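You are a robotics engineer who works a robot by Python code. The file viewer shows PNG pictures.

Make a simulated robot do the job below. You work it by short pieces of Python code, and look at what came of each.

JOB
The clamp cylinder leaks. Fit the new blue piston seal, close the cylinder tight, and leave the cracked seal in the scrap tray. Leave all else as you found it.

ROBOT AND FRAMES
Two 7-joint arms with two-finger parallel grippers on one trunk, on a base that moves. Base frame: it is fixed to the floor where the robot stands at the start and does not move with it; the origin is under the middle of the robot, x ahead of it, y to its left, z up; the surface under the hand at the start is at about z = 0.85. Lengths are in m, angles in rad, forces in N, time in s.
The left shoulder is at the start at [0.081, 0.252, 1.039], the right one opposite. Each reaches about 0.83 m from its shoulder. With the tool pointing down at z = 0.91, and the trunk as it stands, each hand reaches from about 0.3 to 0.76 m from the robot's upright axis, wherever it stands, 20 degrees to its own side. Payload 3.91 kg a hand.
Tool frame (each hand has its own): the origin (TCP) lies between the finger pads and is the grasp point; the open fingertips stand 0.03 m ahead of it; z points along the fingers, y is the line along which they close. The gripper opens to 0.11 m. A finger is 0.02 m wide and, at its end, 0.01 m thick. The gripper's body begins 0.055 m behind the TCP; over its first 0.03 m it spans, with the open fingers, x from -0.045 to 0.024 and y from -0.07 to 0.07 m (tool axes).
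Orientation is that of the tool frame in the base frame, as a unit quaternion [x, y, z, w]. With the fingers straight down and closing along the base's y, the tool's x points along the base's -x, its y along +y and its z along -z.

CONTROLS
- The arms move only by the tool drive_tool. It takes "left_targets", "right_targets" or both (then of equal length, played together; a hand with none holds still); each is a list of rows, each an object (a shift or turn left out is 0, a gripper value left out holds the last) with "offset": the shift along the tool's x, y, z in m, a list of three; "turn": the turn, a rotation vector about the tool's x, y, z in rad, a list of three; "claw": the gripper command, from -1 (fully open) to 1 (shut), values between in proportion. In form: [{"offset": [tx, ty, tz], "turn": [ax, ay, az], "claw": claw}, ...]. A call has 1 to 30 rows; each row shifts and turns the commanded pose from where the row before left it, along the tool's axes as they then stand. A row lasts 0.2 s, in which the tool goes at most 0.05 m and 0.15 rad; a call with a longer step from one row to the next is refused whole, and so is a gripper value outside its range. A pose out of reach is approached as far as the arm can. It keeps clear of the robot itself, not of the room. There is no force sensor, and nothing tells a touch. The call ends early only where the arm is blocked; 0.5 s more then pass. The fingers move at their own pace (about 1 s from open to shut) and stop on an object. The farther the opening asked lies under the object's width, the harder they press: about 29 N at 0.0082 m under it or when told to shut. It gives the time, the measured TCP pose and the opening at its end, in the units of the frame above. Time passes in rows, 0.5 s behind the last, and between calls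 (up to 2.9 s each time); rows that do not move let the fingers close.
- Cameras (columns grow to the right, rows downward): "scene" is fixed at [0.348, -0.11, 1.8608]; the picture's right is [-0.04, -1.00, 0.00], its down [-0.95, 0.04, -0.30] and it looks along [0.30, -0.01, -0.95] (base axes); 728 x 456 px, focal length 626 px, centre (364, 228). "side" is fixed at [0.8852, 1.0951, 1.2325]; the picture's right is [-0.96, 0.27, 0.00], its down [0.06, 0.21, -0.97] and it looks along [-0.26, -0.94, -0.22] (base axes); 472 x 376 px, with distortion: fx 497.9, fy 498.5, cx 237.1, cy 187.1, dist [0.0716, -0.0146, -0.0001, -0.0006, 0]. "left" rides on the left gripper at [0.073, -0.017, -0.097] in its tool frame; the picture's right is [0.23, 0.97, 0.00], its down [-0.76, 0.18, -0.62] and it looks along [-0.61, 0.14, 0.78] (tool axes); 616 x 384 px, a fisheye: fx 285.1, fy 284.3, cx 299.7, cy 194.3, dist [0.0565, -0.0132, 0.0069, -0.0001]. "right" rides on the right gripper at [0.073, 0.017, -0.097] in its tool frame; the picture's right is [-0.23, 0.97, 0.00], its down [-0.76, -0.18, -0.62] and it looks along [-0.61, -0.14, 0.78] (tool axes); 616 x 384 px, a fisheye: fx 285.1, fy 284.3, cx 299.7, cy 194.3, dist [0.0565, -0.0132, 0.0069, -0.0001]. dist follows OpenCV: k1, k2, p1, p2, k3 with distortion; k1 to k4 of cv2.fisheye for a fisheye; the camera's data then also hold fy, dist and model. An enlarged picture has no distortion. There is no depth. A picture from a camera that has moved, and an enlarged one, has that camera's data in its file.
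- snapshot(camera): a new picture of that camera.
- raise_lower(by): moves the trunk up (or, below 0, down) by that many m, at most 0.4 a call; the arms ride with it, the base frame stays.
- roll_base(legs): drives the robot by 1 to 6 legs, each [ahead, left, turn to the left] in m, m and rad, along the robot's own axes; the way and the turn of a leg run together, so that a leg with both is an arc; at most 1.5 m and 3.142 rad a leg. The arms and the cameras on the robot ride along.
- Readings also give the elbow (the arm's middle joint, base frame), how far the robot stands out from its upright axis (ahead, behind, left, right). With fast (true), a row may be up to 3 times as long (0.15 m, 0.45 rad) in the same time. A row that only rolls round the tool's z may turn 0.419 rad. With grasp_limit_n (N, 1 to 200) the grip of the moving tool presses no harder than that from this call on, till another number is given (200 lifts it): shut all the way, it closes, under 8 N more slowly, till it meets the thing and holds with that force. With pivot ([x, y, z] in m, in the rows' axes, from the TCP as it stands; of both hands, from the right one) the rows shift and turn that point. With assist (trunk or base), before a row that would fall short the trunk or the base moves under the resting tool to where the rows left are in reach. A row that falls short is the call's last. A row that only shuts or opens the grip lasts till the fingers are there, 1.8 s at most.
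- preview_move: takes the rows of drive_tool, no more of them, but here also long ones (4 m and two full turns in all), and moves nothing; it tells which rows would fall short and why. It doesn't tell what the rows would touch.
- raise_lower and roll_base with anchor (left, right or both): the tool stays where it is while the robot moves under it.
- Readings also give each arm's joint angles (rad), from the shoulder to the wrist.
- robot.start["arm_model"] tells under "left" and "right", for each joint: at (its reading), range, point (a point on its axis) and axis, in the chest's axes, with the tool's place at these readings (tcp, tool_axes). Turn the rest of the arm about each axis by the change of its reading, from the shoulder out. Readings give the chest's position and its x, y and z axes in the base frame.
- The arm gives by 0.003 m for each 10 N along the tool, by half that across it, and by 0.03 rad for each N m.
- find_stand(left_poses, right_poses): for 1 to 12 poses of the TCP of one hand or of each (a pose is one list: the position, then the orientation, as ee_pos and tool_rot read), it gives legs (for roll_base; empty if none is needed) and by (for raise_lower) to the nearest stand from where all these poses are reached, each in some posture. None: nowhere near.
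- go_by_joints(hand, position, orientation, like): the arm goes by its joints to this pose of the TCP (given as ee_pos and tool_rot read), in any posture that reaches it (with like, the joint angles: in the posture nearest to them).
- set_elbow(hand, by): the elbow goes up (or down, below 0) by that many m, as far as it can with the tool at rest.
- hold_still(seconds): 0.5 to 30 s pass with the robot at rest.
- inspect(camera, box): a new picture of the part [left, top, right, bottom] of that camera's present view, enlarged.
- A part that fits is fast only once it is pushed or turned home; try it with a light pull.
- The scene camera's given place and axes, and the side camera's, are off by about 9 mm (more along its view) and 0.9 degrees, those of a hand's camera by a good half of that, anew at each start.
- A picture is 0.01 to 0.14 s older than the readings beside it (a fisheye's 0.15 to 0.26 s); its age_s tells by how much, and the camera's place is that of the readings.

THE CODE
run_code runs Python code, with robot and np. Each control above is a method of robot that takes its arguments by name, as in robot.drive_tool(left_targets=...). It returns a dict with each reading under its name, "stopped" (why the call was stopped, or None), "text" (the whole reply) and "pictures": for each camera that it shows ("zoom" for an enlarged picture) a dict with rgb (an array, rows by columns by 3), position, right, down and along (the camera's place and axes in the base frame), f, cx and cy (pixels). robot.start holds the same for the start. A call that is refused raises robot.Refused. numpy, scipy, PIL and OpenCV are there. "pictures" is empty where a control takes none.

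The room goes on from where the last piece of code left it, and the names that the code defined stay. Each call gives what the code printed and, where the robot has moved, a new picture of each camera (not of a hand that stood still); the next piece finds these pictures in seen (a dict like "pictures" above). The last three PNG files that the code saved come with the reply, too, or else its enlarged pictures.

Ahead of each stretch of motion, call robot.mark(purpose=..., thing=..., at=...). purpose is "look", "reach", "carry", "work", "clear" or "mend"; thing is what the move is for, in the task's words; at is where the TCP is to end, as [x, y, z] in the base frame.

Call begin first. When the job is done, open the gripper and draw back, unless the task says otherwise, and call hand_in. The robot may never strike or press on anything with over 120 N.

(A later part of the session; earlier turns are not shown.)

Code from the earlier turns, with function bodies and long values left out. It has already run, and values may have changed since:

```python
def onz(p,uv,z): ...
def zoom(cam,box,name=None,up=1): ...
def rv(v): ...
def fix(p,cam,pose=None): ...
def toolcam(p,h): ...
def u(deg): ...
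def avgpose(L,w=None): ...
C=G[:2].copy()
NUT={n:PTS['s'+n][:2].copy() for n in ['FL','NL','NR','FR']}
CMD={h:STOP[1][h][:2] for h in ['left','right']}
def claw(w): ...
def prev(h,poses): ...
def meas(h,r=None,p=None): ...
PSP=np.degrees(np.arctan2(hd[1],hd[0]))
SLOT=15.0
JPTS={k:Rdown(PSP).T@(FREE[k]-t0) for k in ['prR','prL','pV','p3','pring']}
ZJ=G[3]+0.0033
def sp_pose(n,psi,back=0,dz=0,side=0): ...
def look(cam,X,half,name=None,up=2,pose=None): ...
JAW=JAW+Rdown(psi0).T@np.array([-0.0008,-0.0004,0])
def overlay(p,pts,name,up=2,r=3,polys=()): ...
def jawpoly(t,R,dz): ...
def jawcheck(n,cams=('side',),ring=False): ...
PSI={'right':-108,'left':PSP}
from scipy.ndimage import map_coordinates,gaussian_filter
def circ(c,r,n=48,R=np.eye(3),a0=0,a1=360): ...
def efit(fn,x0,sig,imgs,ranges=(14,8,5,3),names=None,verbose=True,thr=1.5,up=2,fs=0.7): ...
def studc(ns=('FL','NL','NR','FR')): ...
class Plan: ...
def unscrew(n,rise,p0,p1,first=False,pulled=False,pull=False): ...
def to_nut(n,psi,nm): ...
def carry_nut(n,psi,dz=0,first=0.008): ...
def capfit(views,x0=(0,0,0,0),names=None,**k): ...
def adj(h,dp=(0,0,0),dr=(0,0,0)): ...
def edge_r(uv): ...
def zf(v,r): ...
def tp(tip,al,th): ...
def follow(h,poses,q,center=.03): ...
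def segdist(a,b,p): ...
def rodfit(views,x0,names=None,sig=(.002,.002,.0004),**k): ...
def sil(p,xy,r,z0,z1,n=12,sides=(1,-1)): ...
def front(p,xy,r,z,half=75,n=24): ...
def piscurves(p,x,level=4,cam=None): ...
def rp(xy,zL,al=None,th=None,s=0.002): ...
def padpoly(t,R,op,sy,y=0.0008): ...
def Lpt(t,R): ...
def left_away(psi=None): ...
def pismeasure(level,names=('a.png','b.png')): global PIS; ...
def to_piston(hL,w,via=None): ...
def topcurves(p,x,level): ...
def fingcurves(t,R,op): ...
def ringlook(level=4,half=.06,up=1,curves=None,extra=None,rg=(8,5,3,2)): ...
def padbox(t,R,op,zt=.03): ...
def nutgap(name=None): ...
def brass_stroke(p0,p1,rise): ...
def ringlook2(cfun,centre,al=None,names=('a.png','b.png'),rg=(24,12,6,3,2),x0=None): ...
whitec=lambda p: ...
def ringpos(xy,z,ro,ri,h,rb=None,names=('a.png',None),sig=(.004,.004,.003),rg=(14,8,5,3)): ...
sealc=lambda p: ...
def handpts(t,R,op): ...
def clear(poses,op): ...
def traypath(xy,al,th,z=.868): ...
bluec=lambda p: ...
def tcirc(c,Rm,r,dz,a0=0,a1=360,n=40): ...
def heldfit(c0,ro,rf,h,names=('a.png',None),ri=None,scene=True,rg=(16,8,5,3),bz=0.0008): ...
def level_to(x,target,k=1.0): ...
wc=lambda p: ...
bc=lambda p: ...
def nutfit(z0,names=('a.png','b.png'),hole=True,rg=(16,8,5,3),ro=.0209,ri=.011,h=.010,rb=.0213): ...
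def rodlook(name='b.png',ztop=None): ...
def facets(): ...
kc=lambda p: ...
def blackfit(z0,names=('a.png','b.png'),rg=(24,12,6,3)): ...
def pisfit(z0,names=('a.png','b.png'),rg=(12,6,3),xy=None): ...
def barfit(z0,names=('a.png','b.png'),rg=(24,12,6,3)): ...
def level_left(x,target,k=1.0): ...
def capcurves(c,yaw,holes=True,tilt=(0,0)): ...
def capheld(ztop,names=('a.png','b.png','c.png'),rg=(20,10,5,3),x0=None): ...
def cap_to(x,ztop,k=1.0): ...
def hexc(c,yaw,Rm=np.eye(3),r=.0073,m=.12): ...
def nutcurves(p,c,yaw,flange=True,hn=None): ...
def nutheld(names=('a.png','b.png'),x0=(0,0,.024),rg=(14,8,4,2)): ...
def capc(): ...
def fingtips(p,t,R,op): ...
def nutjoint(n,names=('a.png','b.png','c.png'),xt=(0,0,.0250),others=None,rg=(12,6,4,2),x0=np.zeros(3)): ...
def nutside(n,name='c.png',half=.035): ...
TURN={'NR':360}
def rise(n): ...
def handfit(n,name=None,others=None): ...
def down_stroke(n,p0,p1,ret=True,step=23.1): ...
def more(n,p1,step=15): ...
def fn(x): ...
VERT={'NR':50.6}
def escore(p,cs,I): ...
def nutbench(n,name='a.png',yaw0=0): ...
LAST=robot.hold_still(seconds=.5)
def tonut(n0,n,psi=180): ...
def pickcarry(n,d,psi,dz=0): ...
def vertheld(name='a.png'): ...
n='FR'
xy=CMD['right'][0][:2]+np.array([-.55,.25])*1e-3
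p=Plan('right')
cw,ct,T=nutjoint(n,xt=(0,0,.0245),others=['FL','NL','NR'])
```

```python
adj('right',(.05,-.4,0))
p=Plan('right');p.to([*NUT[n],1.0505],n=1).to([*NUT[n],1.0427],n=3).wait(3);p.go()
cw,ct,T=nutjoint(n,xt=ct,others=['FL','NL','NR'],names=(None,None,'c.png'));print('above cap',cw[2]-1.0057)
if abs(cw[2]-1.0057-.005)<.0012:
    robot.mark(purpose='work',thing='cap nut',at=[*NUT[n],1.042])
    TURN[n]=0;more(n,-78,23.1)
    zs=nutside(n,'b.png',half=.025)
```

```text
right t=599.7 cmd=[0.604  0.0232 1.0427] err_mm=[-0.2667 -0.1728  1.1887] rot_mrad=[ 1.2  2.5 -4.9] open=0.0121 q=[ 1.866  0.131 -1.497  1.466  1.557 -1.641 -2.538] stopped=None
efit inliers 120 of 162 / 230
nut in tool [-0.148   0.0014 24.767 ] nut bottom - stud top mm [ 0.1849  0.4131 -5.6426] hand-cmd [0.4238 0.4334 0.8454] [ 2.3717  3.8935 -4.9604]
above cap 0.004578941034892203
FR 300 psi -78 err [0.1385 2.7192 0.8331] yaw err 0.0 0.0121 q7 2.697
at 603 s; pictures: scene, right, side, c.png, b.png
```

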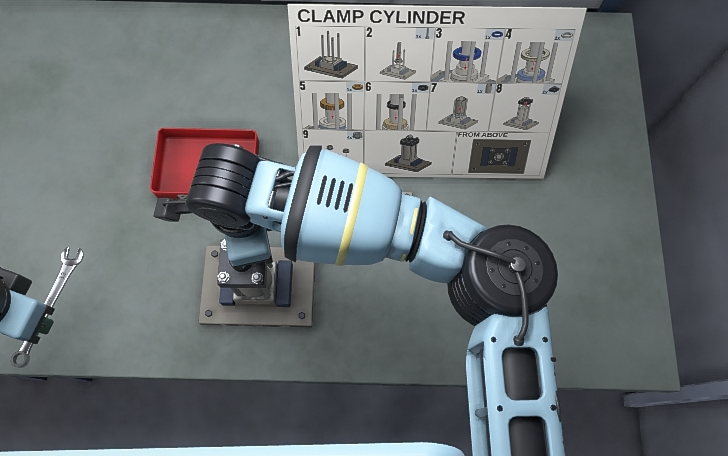

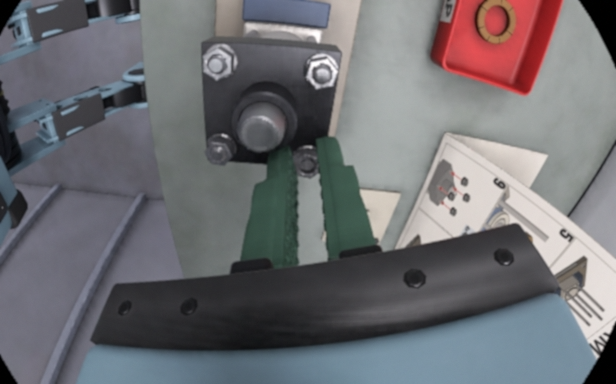

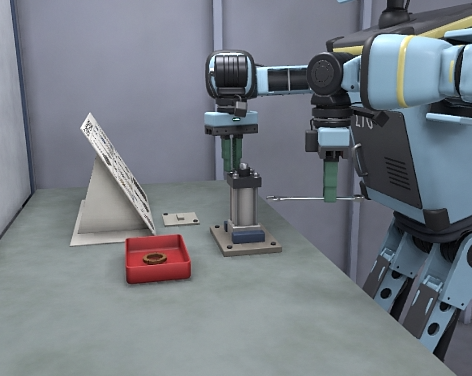

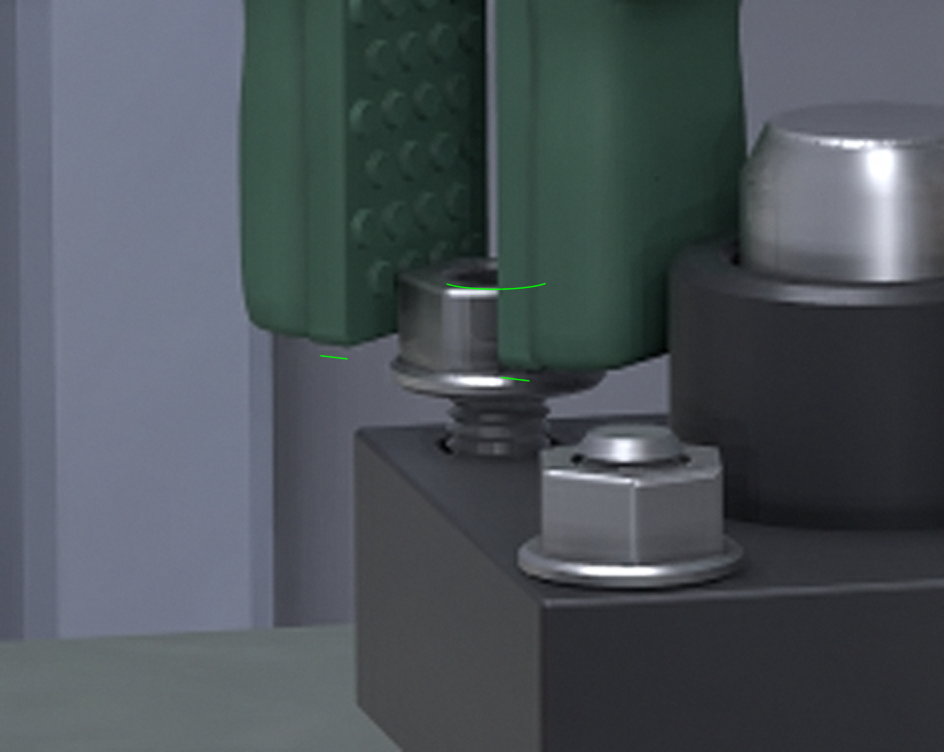

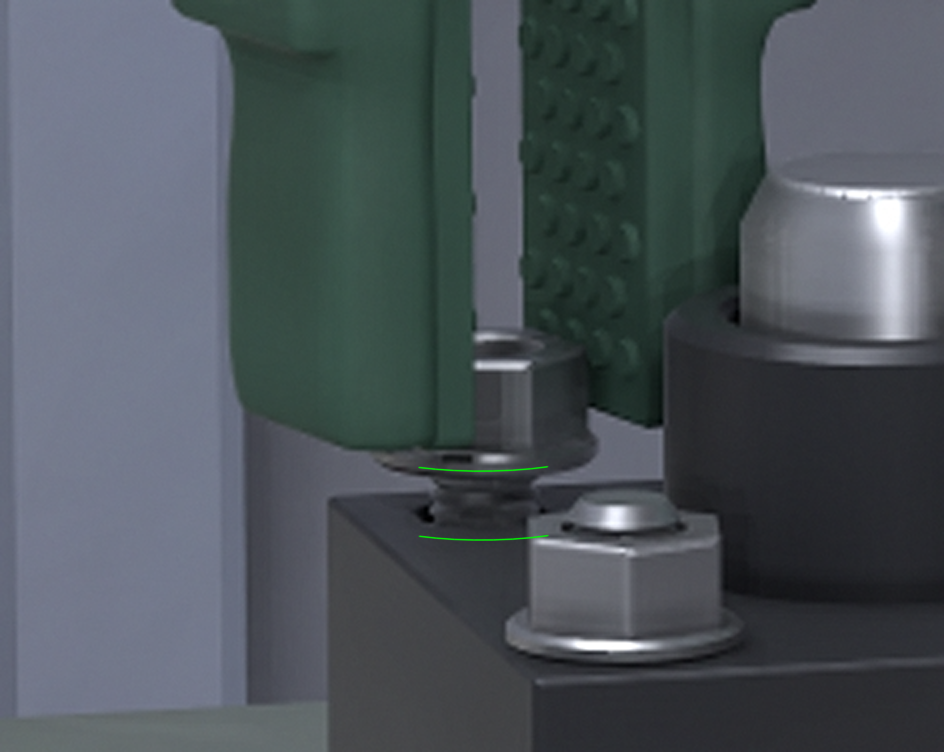

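```python
adj('right',(.2,1.4,.3))
for i in range(4): down_stroke(n,162,-78,step=22)
zs=nutside(n,'b.png',half=.025)
```

```text
FR 540 grip err [0.4611 0.4172 2.8191] 0.012 end err [0.4901 1.8784 0.8845] yaw err 0.2 0.012 q7 2.695 609.7
FR 780 grip err [ 1.0168 -0.2048 -0.1229] 0.0121 end err [ 0.935   2.547  -0.4302] yaw err 3.1 0.0121 q7 2.684 616.5
FR 1020 grip err [ 0.9306 -0.622   0.6273] 0.0121 end err [ 0.0637  2.6045 -0.4674] yaw err -5.5 0.0121 q7 2.697 623.5
FR 1260 grip err [0.7985 1.216  0.1589] 0.0121 end err [ 0.5189  1.902  -0.1496] yaw err -1.7 0.012 q7 2.69 630.4
at 630 s; pictures: scene, side, b.png
```

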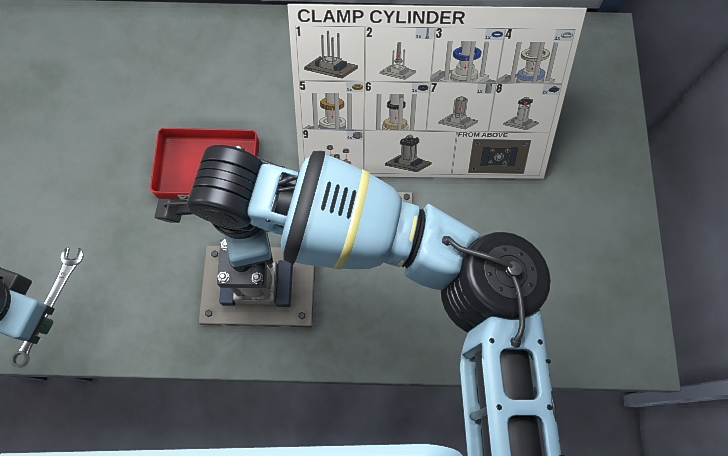

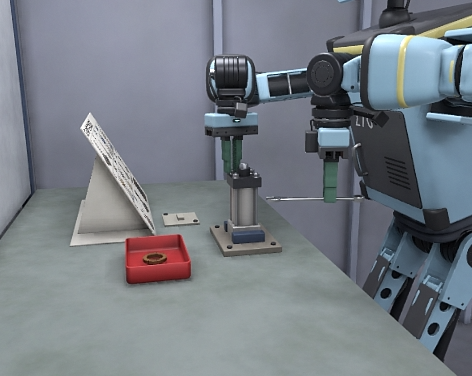

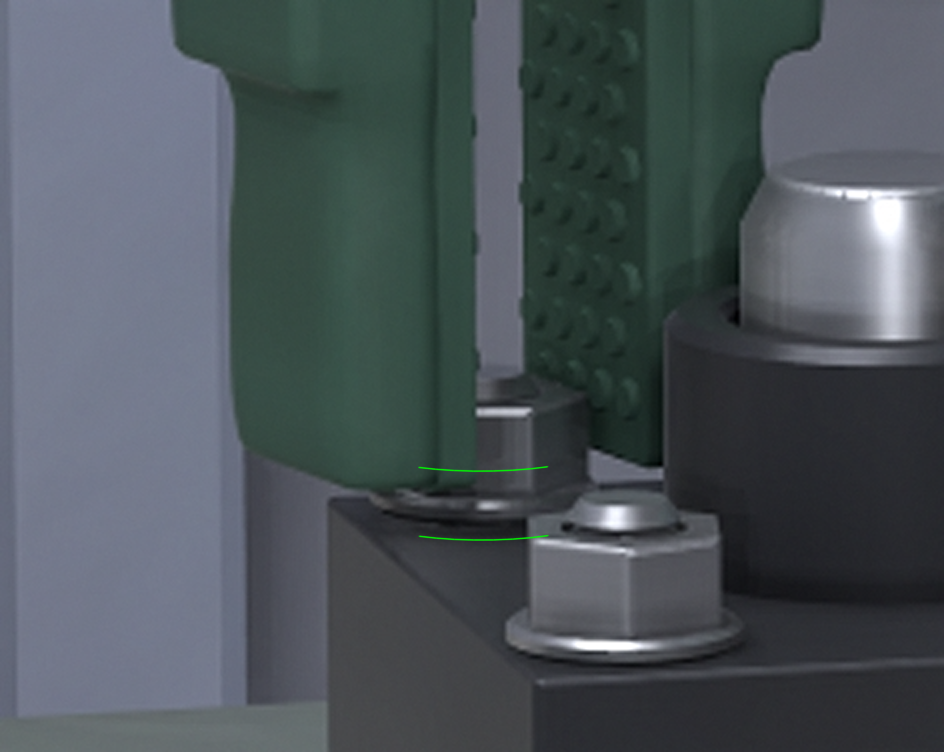

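```python
adj('right',(.4,.6,0))
down_stroke(n,162,-18,step=22.5)
if LAST['right_opening']<.0125: more(n,-42,12)
zs=nutside(n,half=.025)
VERT[n]=vertheld()
print(VERT,JAW,SLOT,ZJ,PSP)
```

```text
FR 1440 grip err [-0.3919  1.0079  0.8897] 0.0121 end err [-1.9455  1.0122  0.0384] yaw err 4.6 0.012 q7 1.637 636.7
FR 1464 psi -42 err [-0.2273  1.2605  0.8872] yaw err 2.6 0.0128 q7 2.053
efit inliers 34 of 41 / 48
nut in tool [-0.1252  0.0641 24.576 ] -13.47945054252676 vertex 31.47945054252676
{'NR': 50.6, 'FL': 13, 'NL': np.float64(27.208521676554362), 'FR': np.float64(31.47945054252676)} [-0.1017  0.0025  0.0303] 15.0 1.0092985036948237 4.092080149523142
at 638 s; pictures: scene, right, side, c.png, a.png
```

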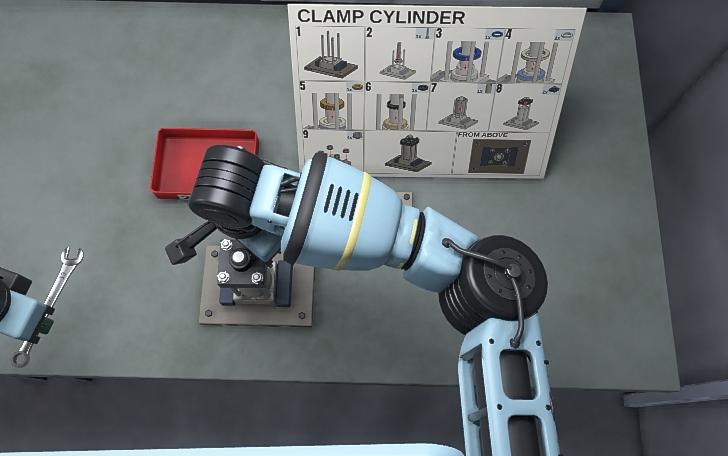

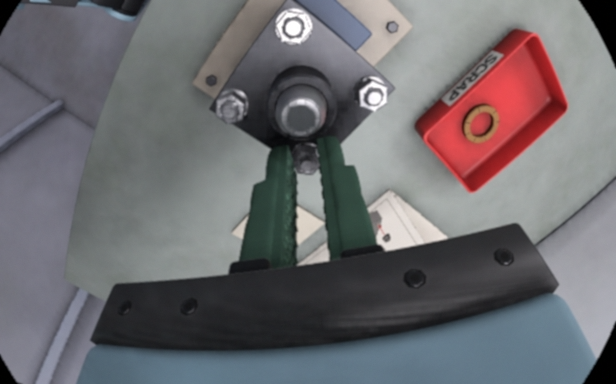

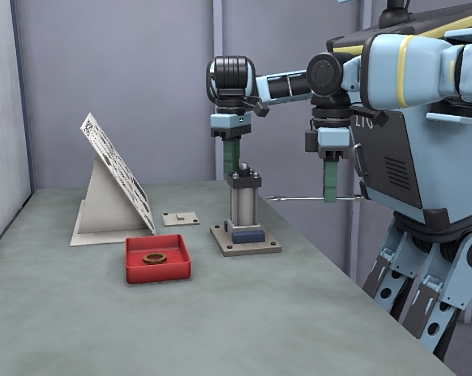

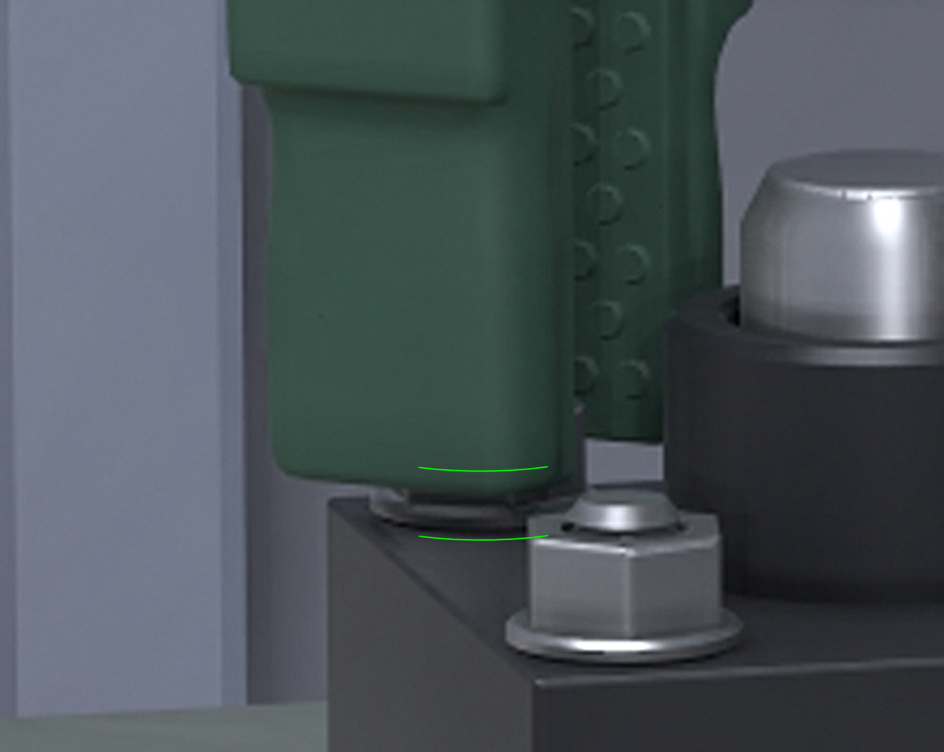

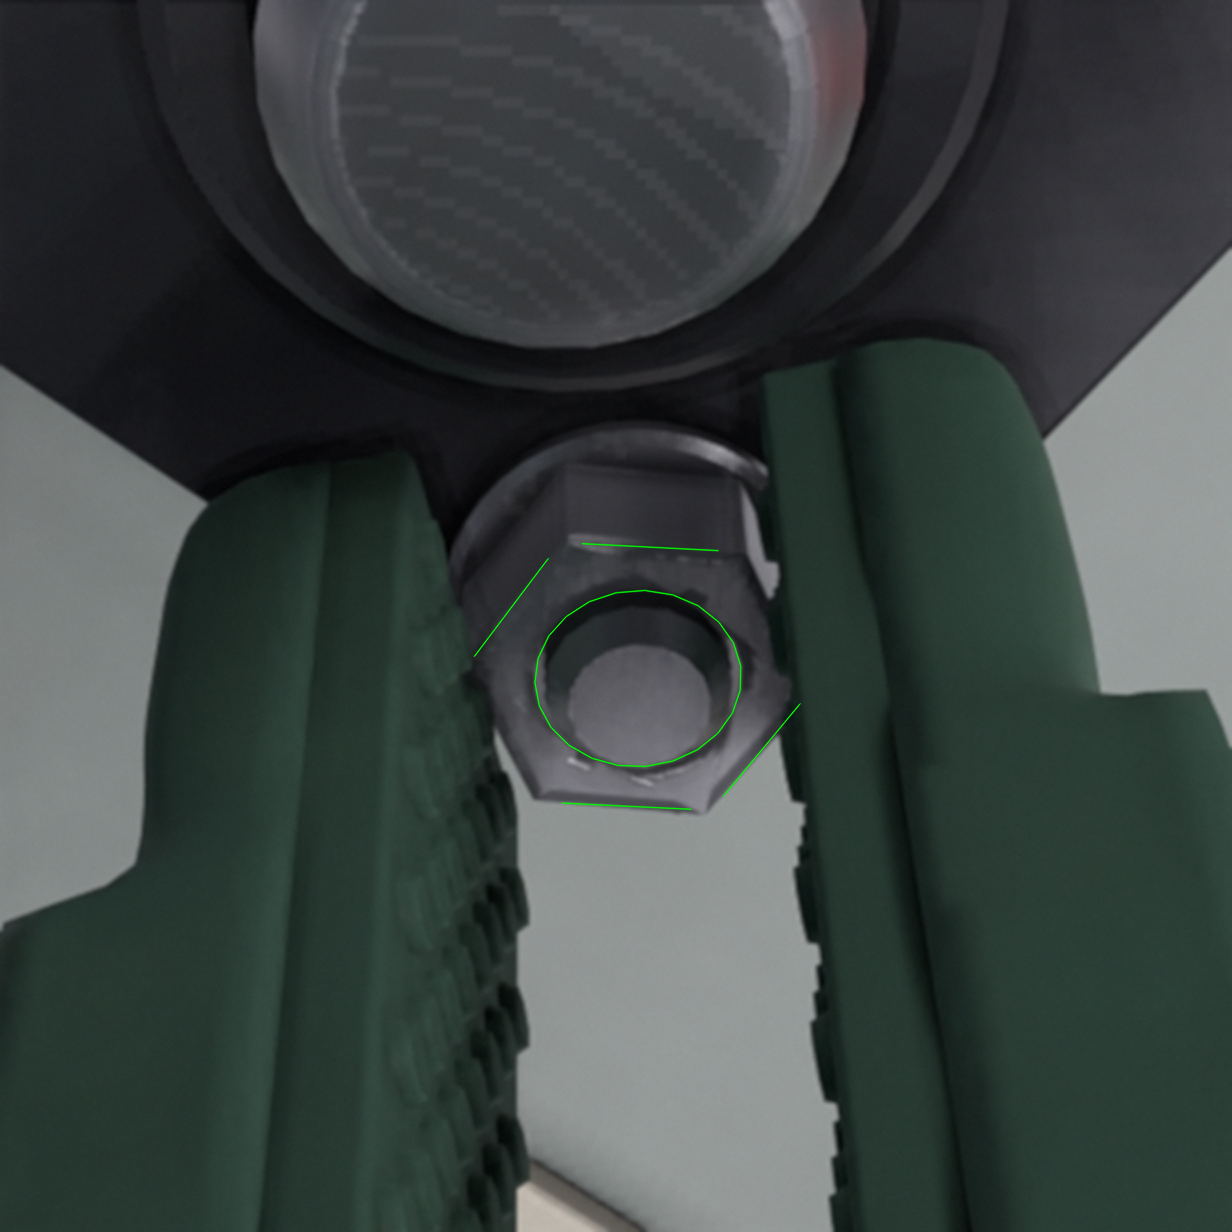

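```python
z1=zoom('right',[200,0,400,200]);t,R=avgpose([meas('right',p=z1),CMD['right']])
ns=['NL','FL','NR']
def fn(x):
    T=(t+x[:3],rv(x[3:6])@R);cs=studc(list(NUT))+[circ(np.r_[C,1.0338],.0077,24)]+capc()
    for k,a in zip(ns,x[6:]): cs+=hexc(np.r_[NUT[k],1.0142],a,r=.0074)
    return [(fix(z1,'right',T),cs)]
x=efit(fn,np.r_[np.zeros(6),np.radians([VERT[k] for k in ns])],[.002,.002,.001]+[.004]*3+[.1]*3,[z1],names=['a.png'],ranges=(12,6,4,2))
print(x[:6]*1e3,dict(zip(ns,np.degrees(x[6:]))))
```

```text
efit inliers 139 of 190 / 276
[-0.8067 -0.262  -0.4211 -1.682   5.7865  7.6972] {'NL': np.float64(30.16802637119736), 'FL': np.float64(9.803937901007622), 'NR': np.float64(53.44556363748691)}
at 638 s; pictures: a.png
```

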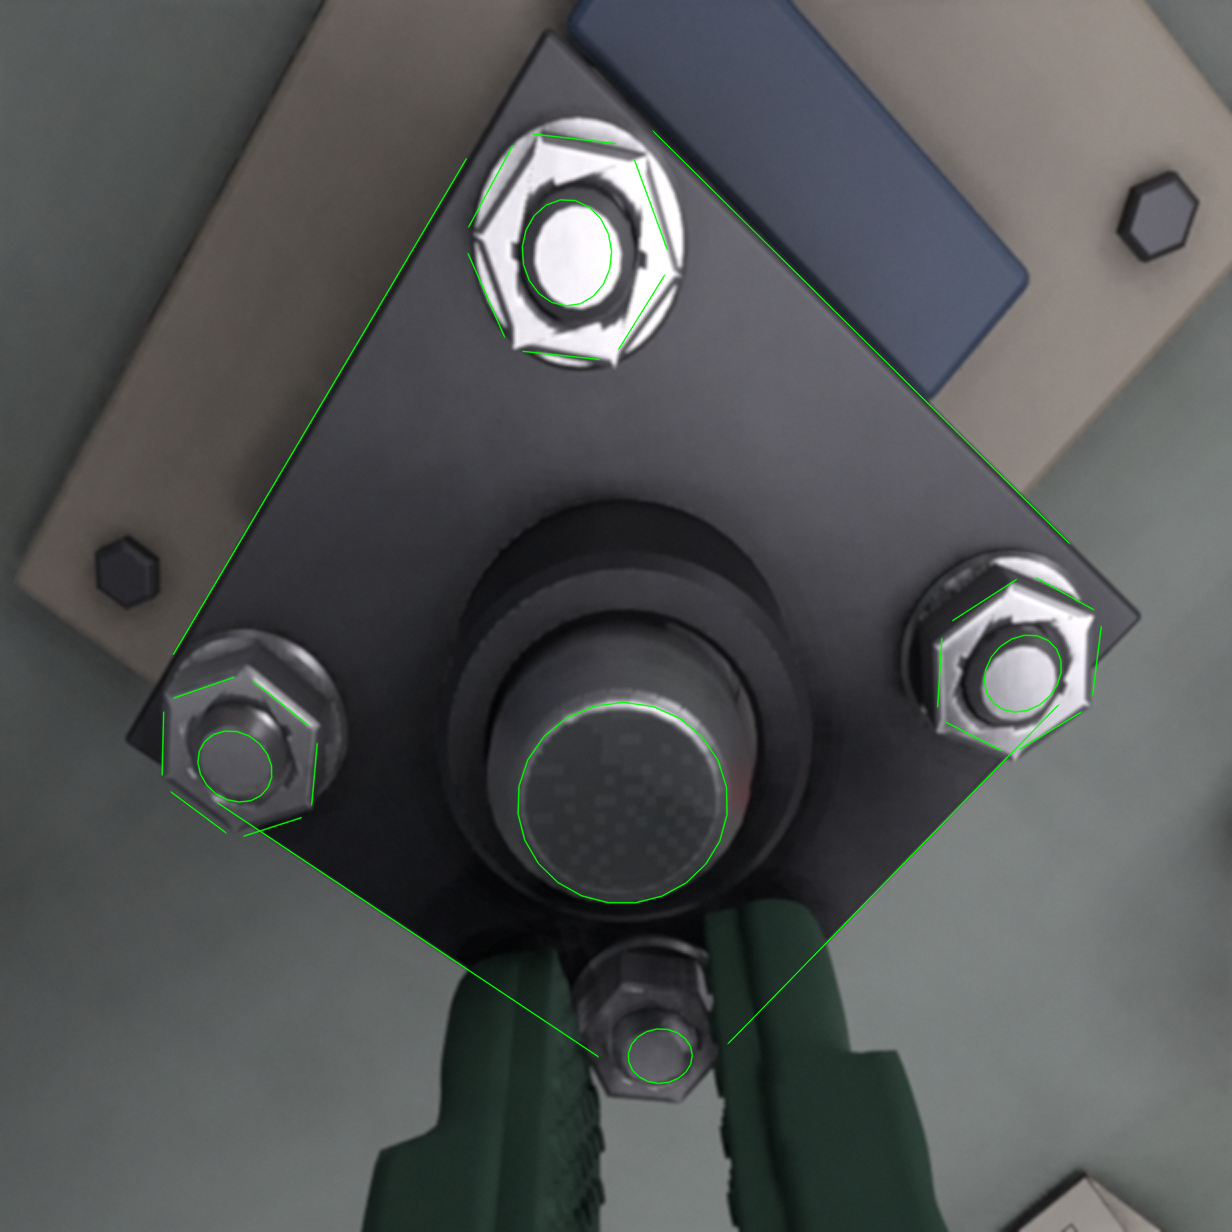

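```python
T=(t+x[:3],rv(x[3:6])@R);p1=fix(z1,'right',T)
VV={'NL':[(540,137),(647,157),(683,272),(615,366),(513,348),(474,235)],'FL':[(1017,582),(1094,616),(1089,706),(1014,760),(940,732),(936,646)],'NR':[(248,665),(319,724),(313,807),(237,835),(167,780),(168,700)]}
def hexang(p,pts,z=1.0142,up=2):
    Q=np.array([onz(p,np.array(a)/up,z) for a in pts]).reshape(-1,3)[:,:2];c=Q.mean(0);d=Q-c;w=d[:,0]+1j*d[:,1]
    return c,np.degrees(np.angle((w**6/abs(w)**6).sum()))/6%60,abs(w).mean()
for k,v in VV.items(): c,a,r_=hexang(p1,v);print(k,(c-NUT[k])*1e3,a,r_)
print(LAST['text'])
out=jawcheck('NL',cams=(),ring=True)
```

```text
NL [0.7682 0.2634] 26.07811246801312 0.0073479764309656685
FL [ 0.2414 -0.6354] 15.17740116097655 0.007269726503442914
NR [-0.0293  0.6272] 54.37965669741352 0.007345403476299754
time_s: 637.6
left_ee_pos: [0.5012, 0.3163, 1.039]
left_tool_rot: [0.178, 0.984, -0.003, -0.005]
left_opening: 0.0123
left_joint angles: [2.026, 1.234, -1.689, 2.224, -1.504, 1.564, -2.51]
left_elbow: [0.3078, 0.5566, 1.2288]
right_ee_pos: [0.6038, 0.0247, 1.0405]
right_tool_rot: [0.357, 0.934, 0.002, -0.001]
right_opening: 0.0128
right_joint angles: [1.719, 0.113, -1.316, 1.477, 1.393, -1.784, 2.053]
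right_elbow: [0.5008, -0.2625, 1.1688]
right joints allow a turn about the tool's z of: [0.873, -5.061]
trunk travel left (down, up): [-0.469, 0.046]
robot x, y, heading: [0.1317, -0.0007, -0.009]
stands out: [0.526, 0.28, 0.625, 0.327]
chest position: [0.152, -0.0003, 1.2205]
chest axes: [[0.954, -0.0033, -0.2998], [0.0032, 1.0, -0.0007], [0.2998, -0.0003, 0.954]]
at 638 s; pictures: c.png
```

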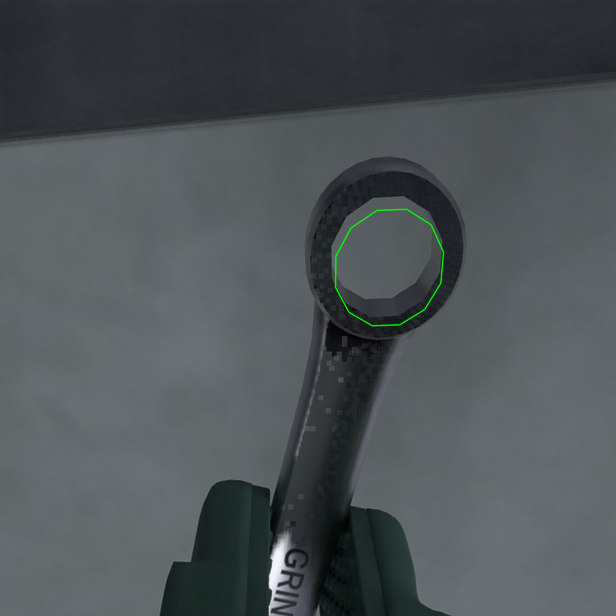

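```python
VERT.update(NL=26.5,FL=14.5,NR=53,FR=30.5)
t,R=avgpose([meas('left'),CMD['left']]);J=t+R@JAW;print(J,JPTS)
zs=fix(look('side',J,.03),'side');overlay(zs,[t+R@v for v in JPTS.values()],'a.png',2,polys=[jawpoly(t,R,0),jawpoly(t,R,.0053)])
zs2=fix(look('side',t+R@[-.02,0,.02],.095),'side');op=LAST['left_opening']
overlay(zs2,[t+R@v for v in JPTS.values()],'b.png',3,polys=[jawpoly(t,R,0),jawpoly(t,R,.0053)]+[np.array([t+R@[a,s*op/2,b] for a,b in((-.01,.0),(-.01,.03),(.01,.03),(.01,.0))]) for s in (1,-1)]+[np.array([t+R@(JPTS['pring']+[.0074*np.cos(a),.0074*np.sin(a),0]) for a in np.radians(np.arange(0,361,30))])])
zc=fix(look('scene',t+R@[-.02,0,.02],.13),'scene')
overlay(zc,[t+R@v for v in JPTS.values()],'c.png',2,polys=[jawpoly(t,R,.0053),np.array([t+R@(JPTS['pring']+[.0074*np.cos(a),.0074*np.sin(a),0]) for a in np.radians(np.arange(0,361,30))])])
```

```text
[0.5964 0.282  1.0085] {'prR': array([-0.0997, -0.0046,  0.0259]), 'prL': array([-0.0962,  0.0086,  0.0257]), 'pV': array([-0.0948,  0.0011,  0.0259]), 'p3': array([-0.0725,  0.0006,  0.0249]), 'pring': array([0.0487, 0.0006, 0.0215])}
at 638 s; pictures: a.png, b.png, c.png
```

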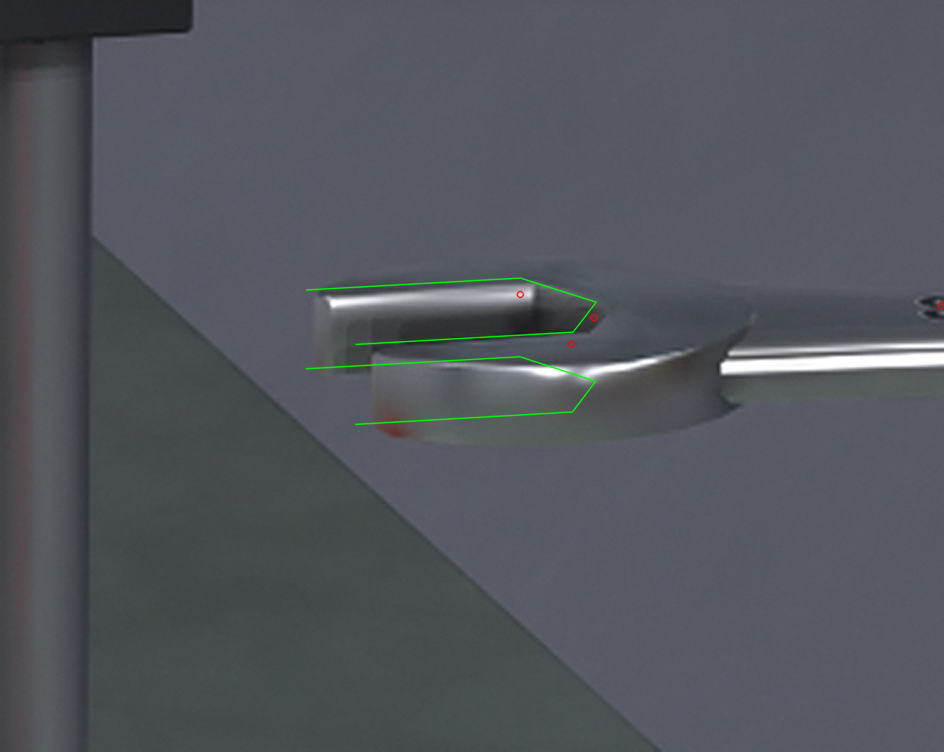

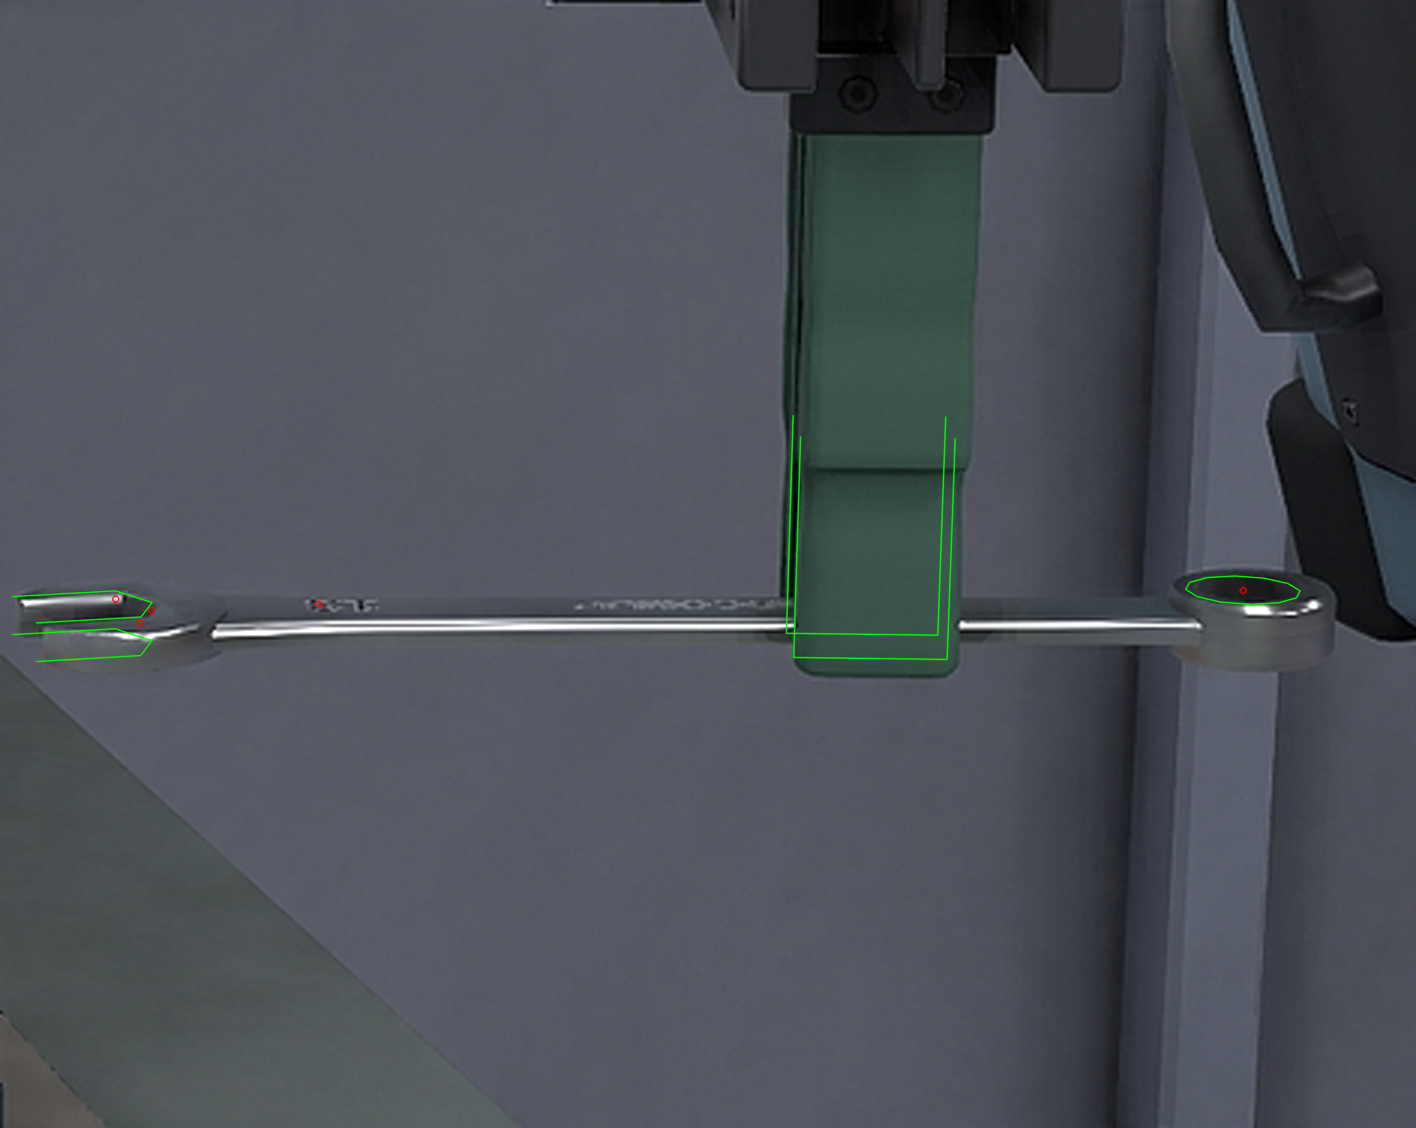

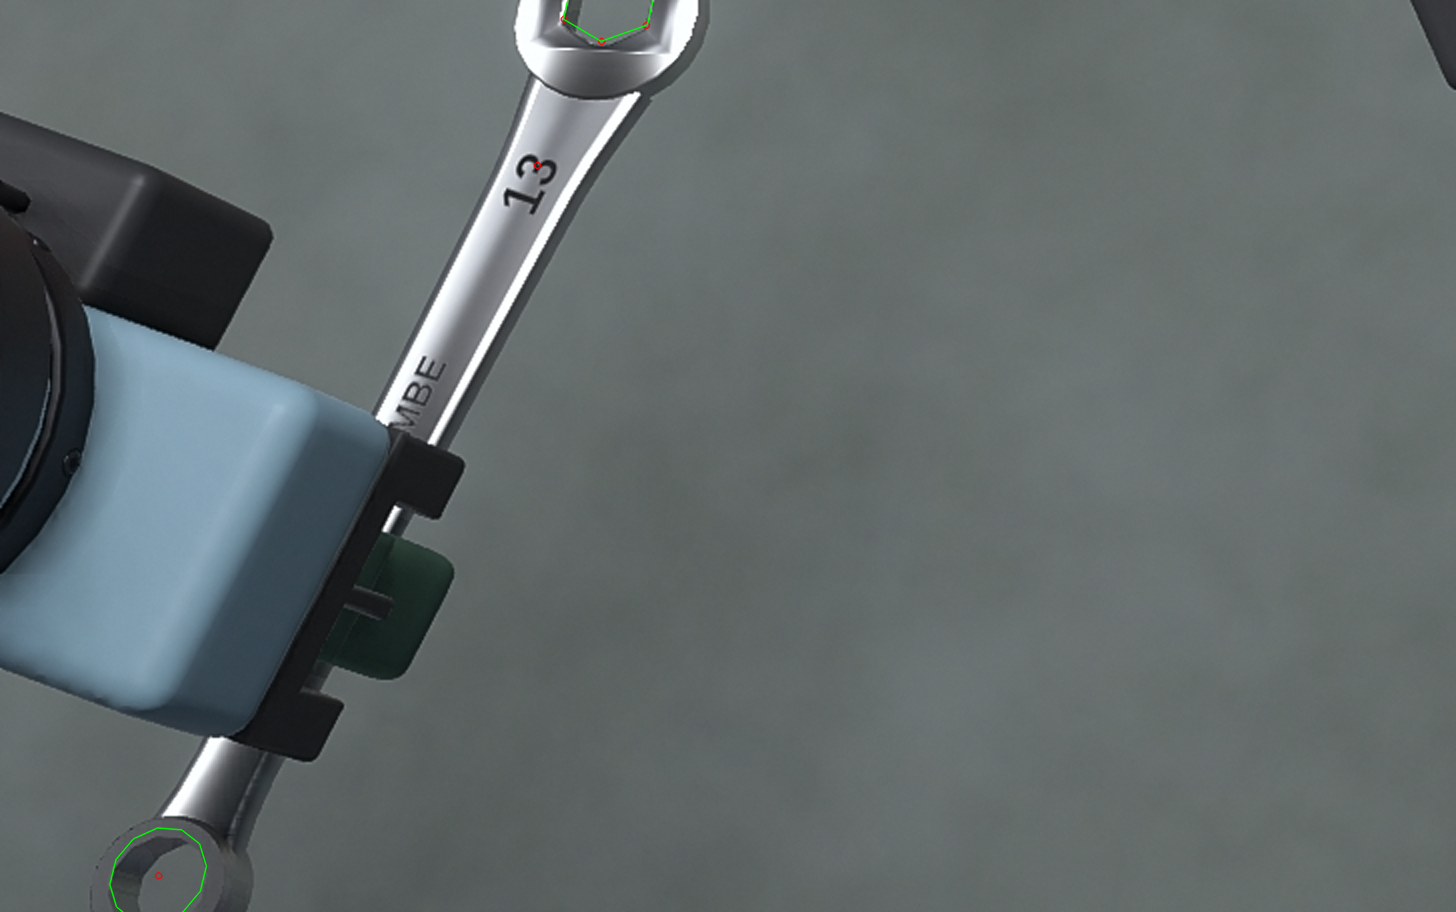

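```python
JAW=np.array([-.1006,.0024,.0305]);JPTS={k:v+[.0011,0,.0002] for k,v in JPTS.items()}
pe=VERT['FL']-SLOT+180
Pe,Re=sp_pose('FL',pe,.024,.011);print(pe,Pe)
a=Plan('left');a.yaw_to([.62,.25,1.08],80).yaw_to([.72,.12,1.075],160).yaw_to(Pe,pe).to(*sp_pose('FL',pe,.024,0),n=2)
print(len(a.P));prev('left',a.P)
prev('left',a.P[:10])
```

```text
179.5 [0.7301 0.0772 1.0508]
28
left preview: every row is in reach
left preview: every row is in reach
at 638 s; pictures: scene, side
```

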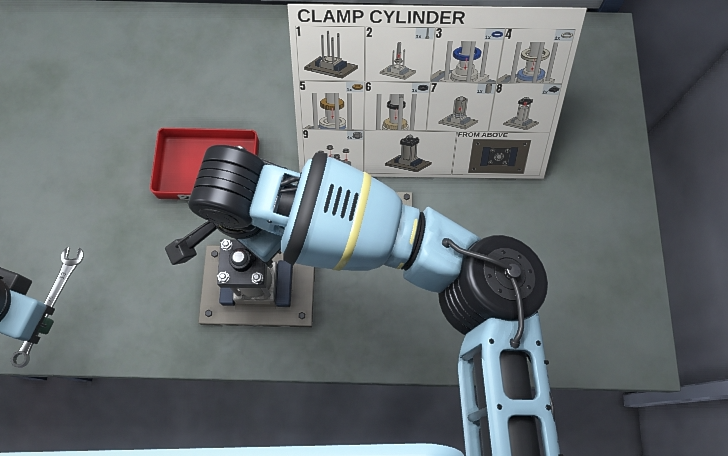

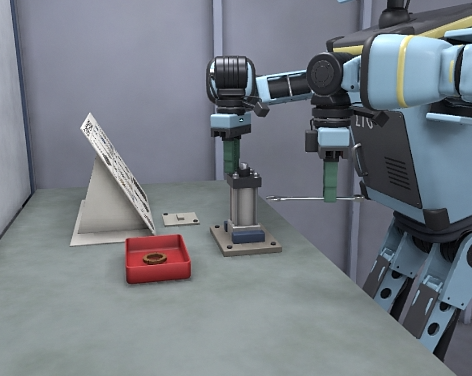

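```python
robot.mark(purpose='clear',thing='cap nut',at=[.50,-.33,1.15])
p=Plan('right');p.grip(claw(.0175)).wait().z(1.08,n=1).yaw_to([.50,-.33,1.15],0,c=claw(.06));p.go()
z=zoom('scene',[290,120,470,180],'a.png')
zc=fix(look('scene',np.r_[C,1.0142],.065),'scene');overlay(zc,[],'b.png',2,polys=sum([hexc(np.r_[NUT[k],1.0142],np.radians(VERT[k]),r=.0074) for k in NUT],[]))
zs=fix(look('side',np.r_[C,1.012],.045),'side')
def vedges(k,a,r=.0074): return [np.array([np.r_[NUT[k]+r*u(a+60*i),h] for h in(1.0155,1.018)]) for i in range(6) if u(a+60*i)@(zs['position'][:2]-NUT[k])>-.3]
overlay(zs,[],'c.png',3,polys=sum([vedges(k,VERT[k]) for k in NUT],[]))
```

```text
right t=640.9 cmd=[ 0.5  -0.33  1.15] err_mm=[-2.4095 -0.4208  3.1066] rot_mrad=[2.1 3.8 6. ] open=0.0599 q=[ 1.955  1.203 -1.232  2.133  1.831 -1.902  0.97 ] stopped=None
at 641 s; pictures: scene, right, side, a.png, b.png, c.png
```

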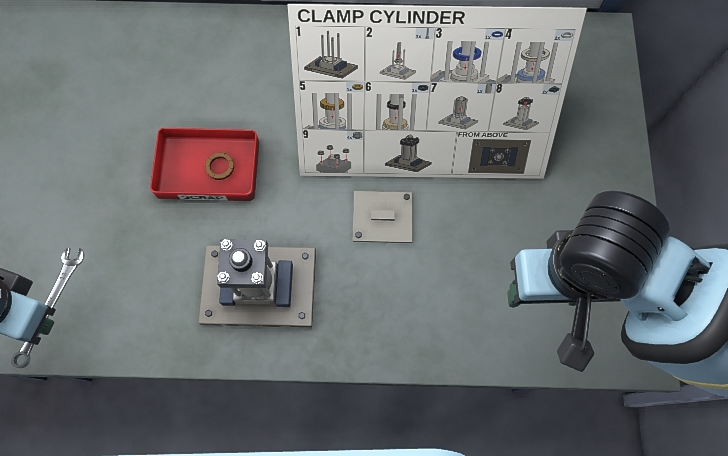

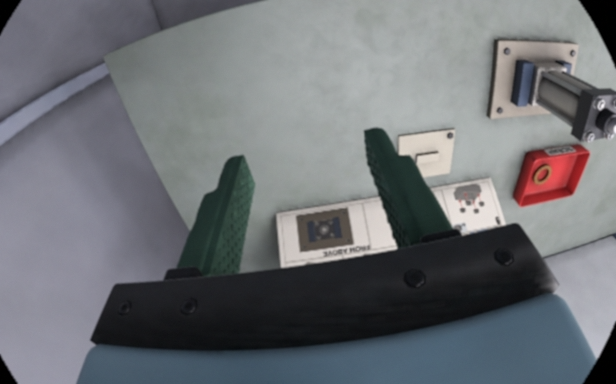

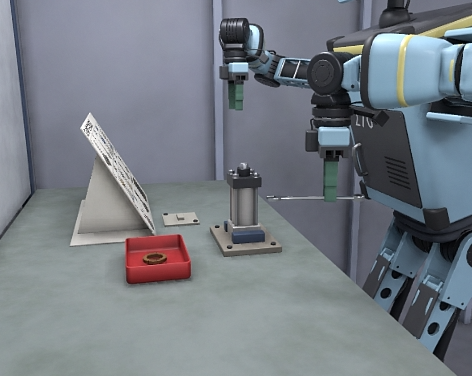

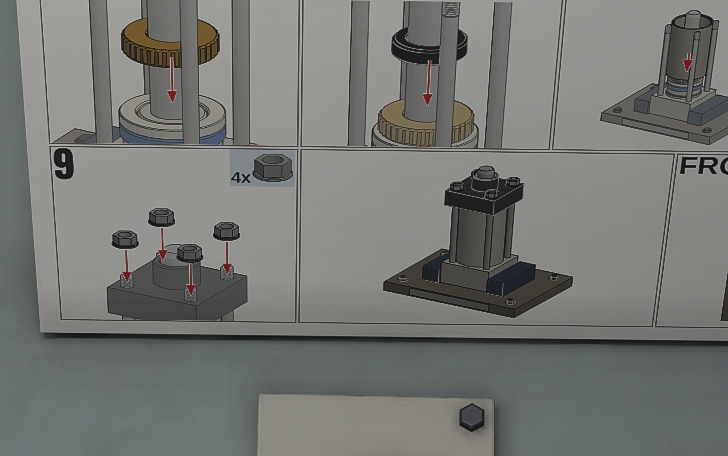

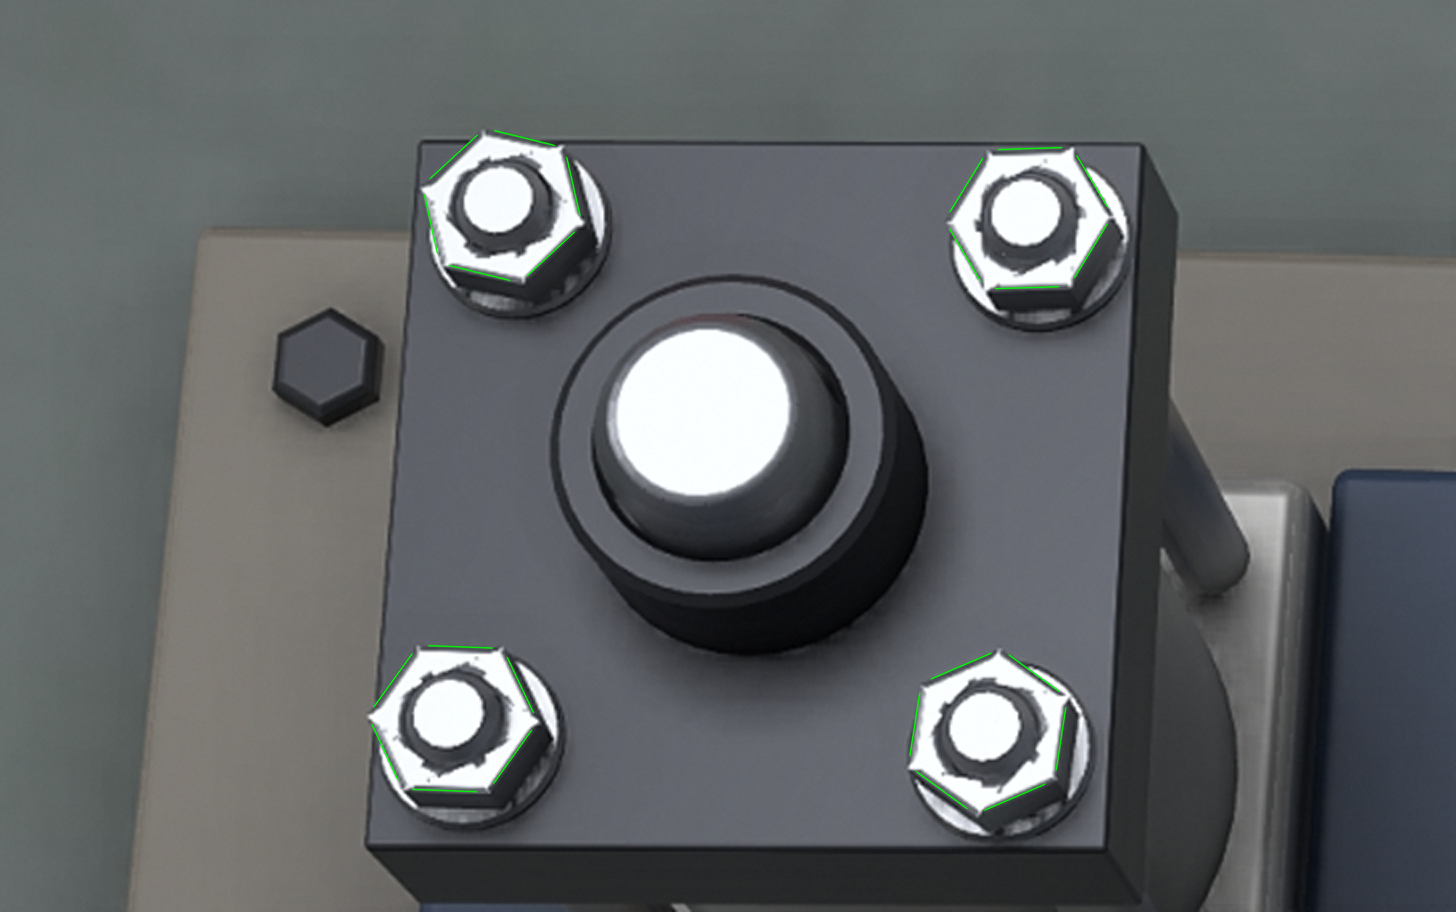

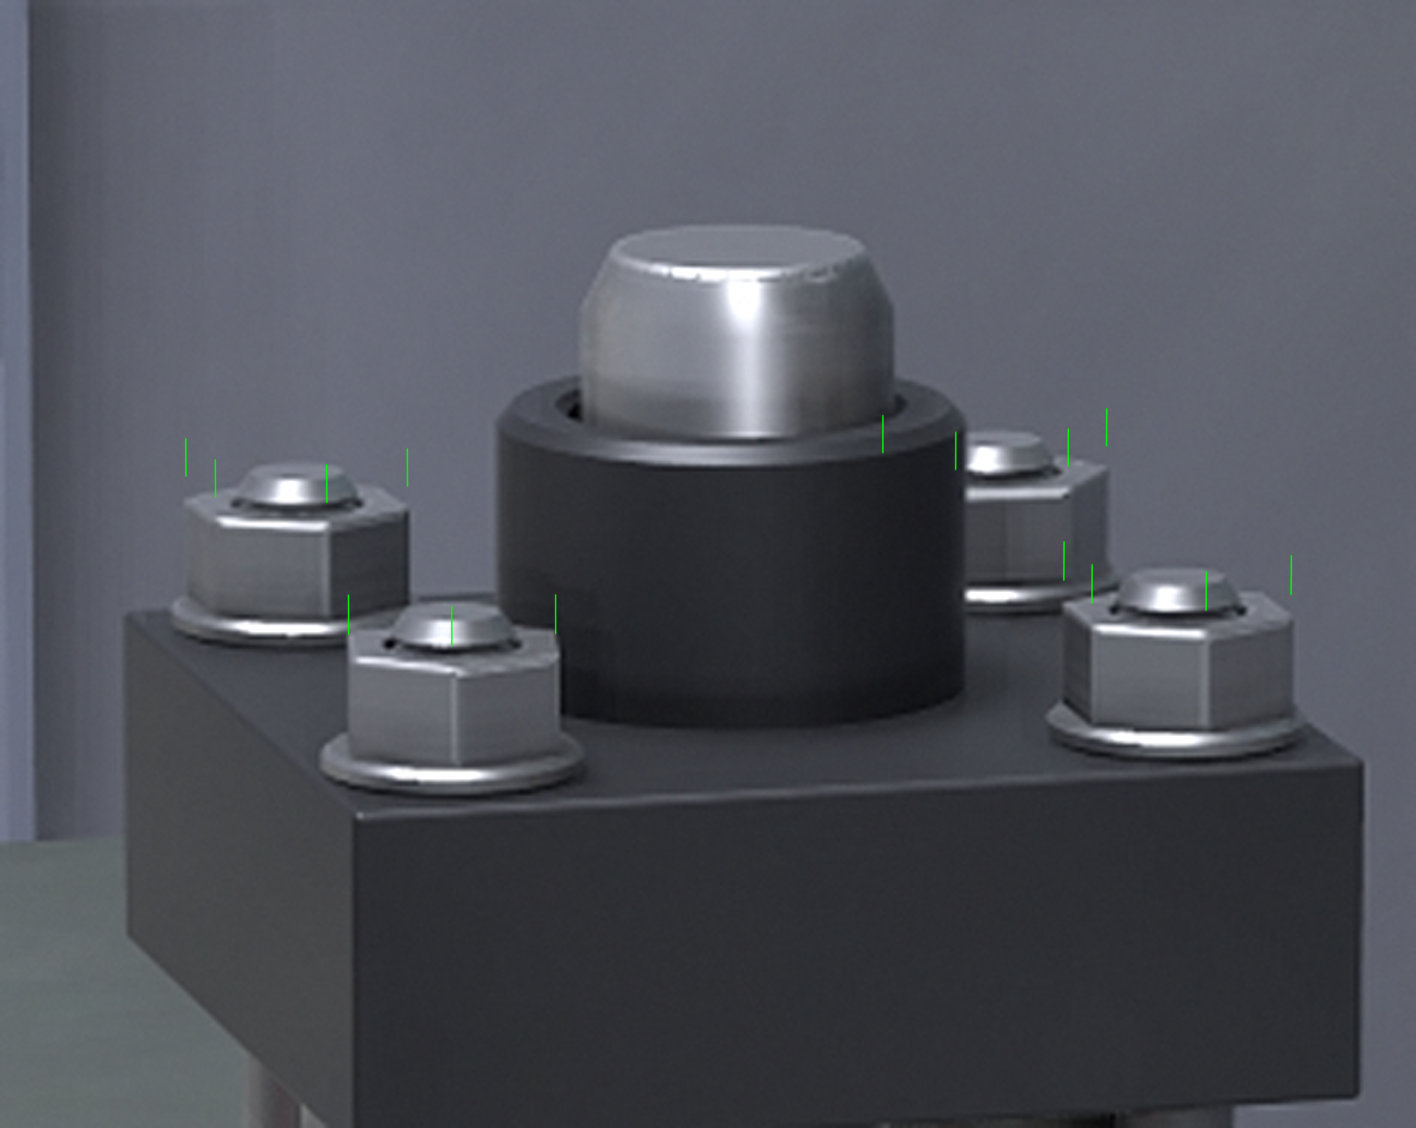

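```python
VERT.update(FL=15.0,NR=53.5,FR=30.3,NL=26.6)
n='FL';pe=VERT[n]-SLOT+180
robot.mark(purpose='carry',thing='spanner',at=list(sp_pose(n,pe)[0]))
a=Plan('left');a.yaw_to([.62,.25,1.08],80).yaw_to([.72,.12,1.075],160).yaw_to(sp_pose(n,pe,.024,.011)[0],pe).to(*sp_pose(n,pe,.024,0.0005),n=2).wait(2);a.go()
out=jawcheck(n,cams=('side','scene'),ring=True)
```

```text
left t=646.9 cmd=[0.73   0.0783 1.0403] err_mm=[ 1.2147 -0.2016  0.1048] rot_mrad=[ 4.1 -3.8 -0. ] open=0.0123 q=[ 1.998  0.185 -1.77   1.028 -1.379  1.487  0.826] stopped=None
at 647 s; pictures: scene, left, side, a.png, b.png, c.png
```

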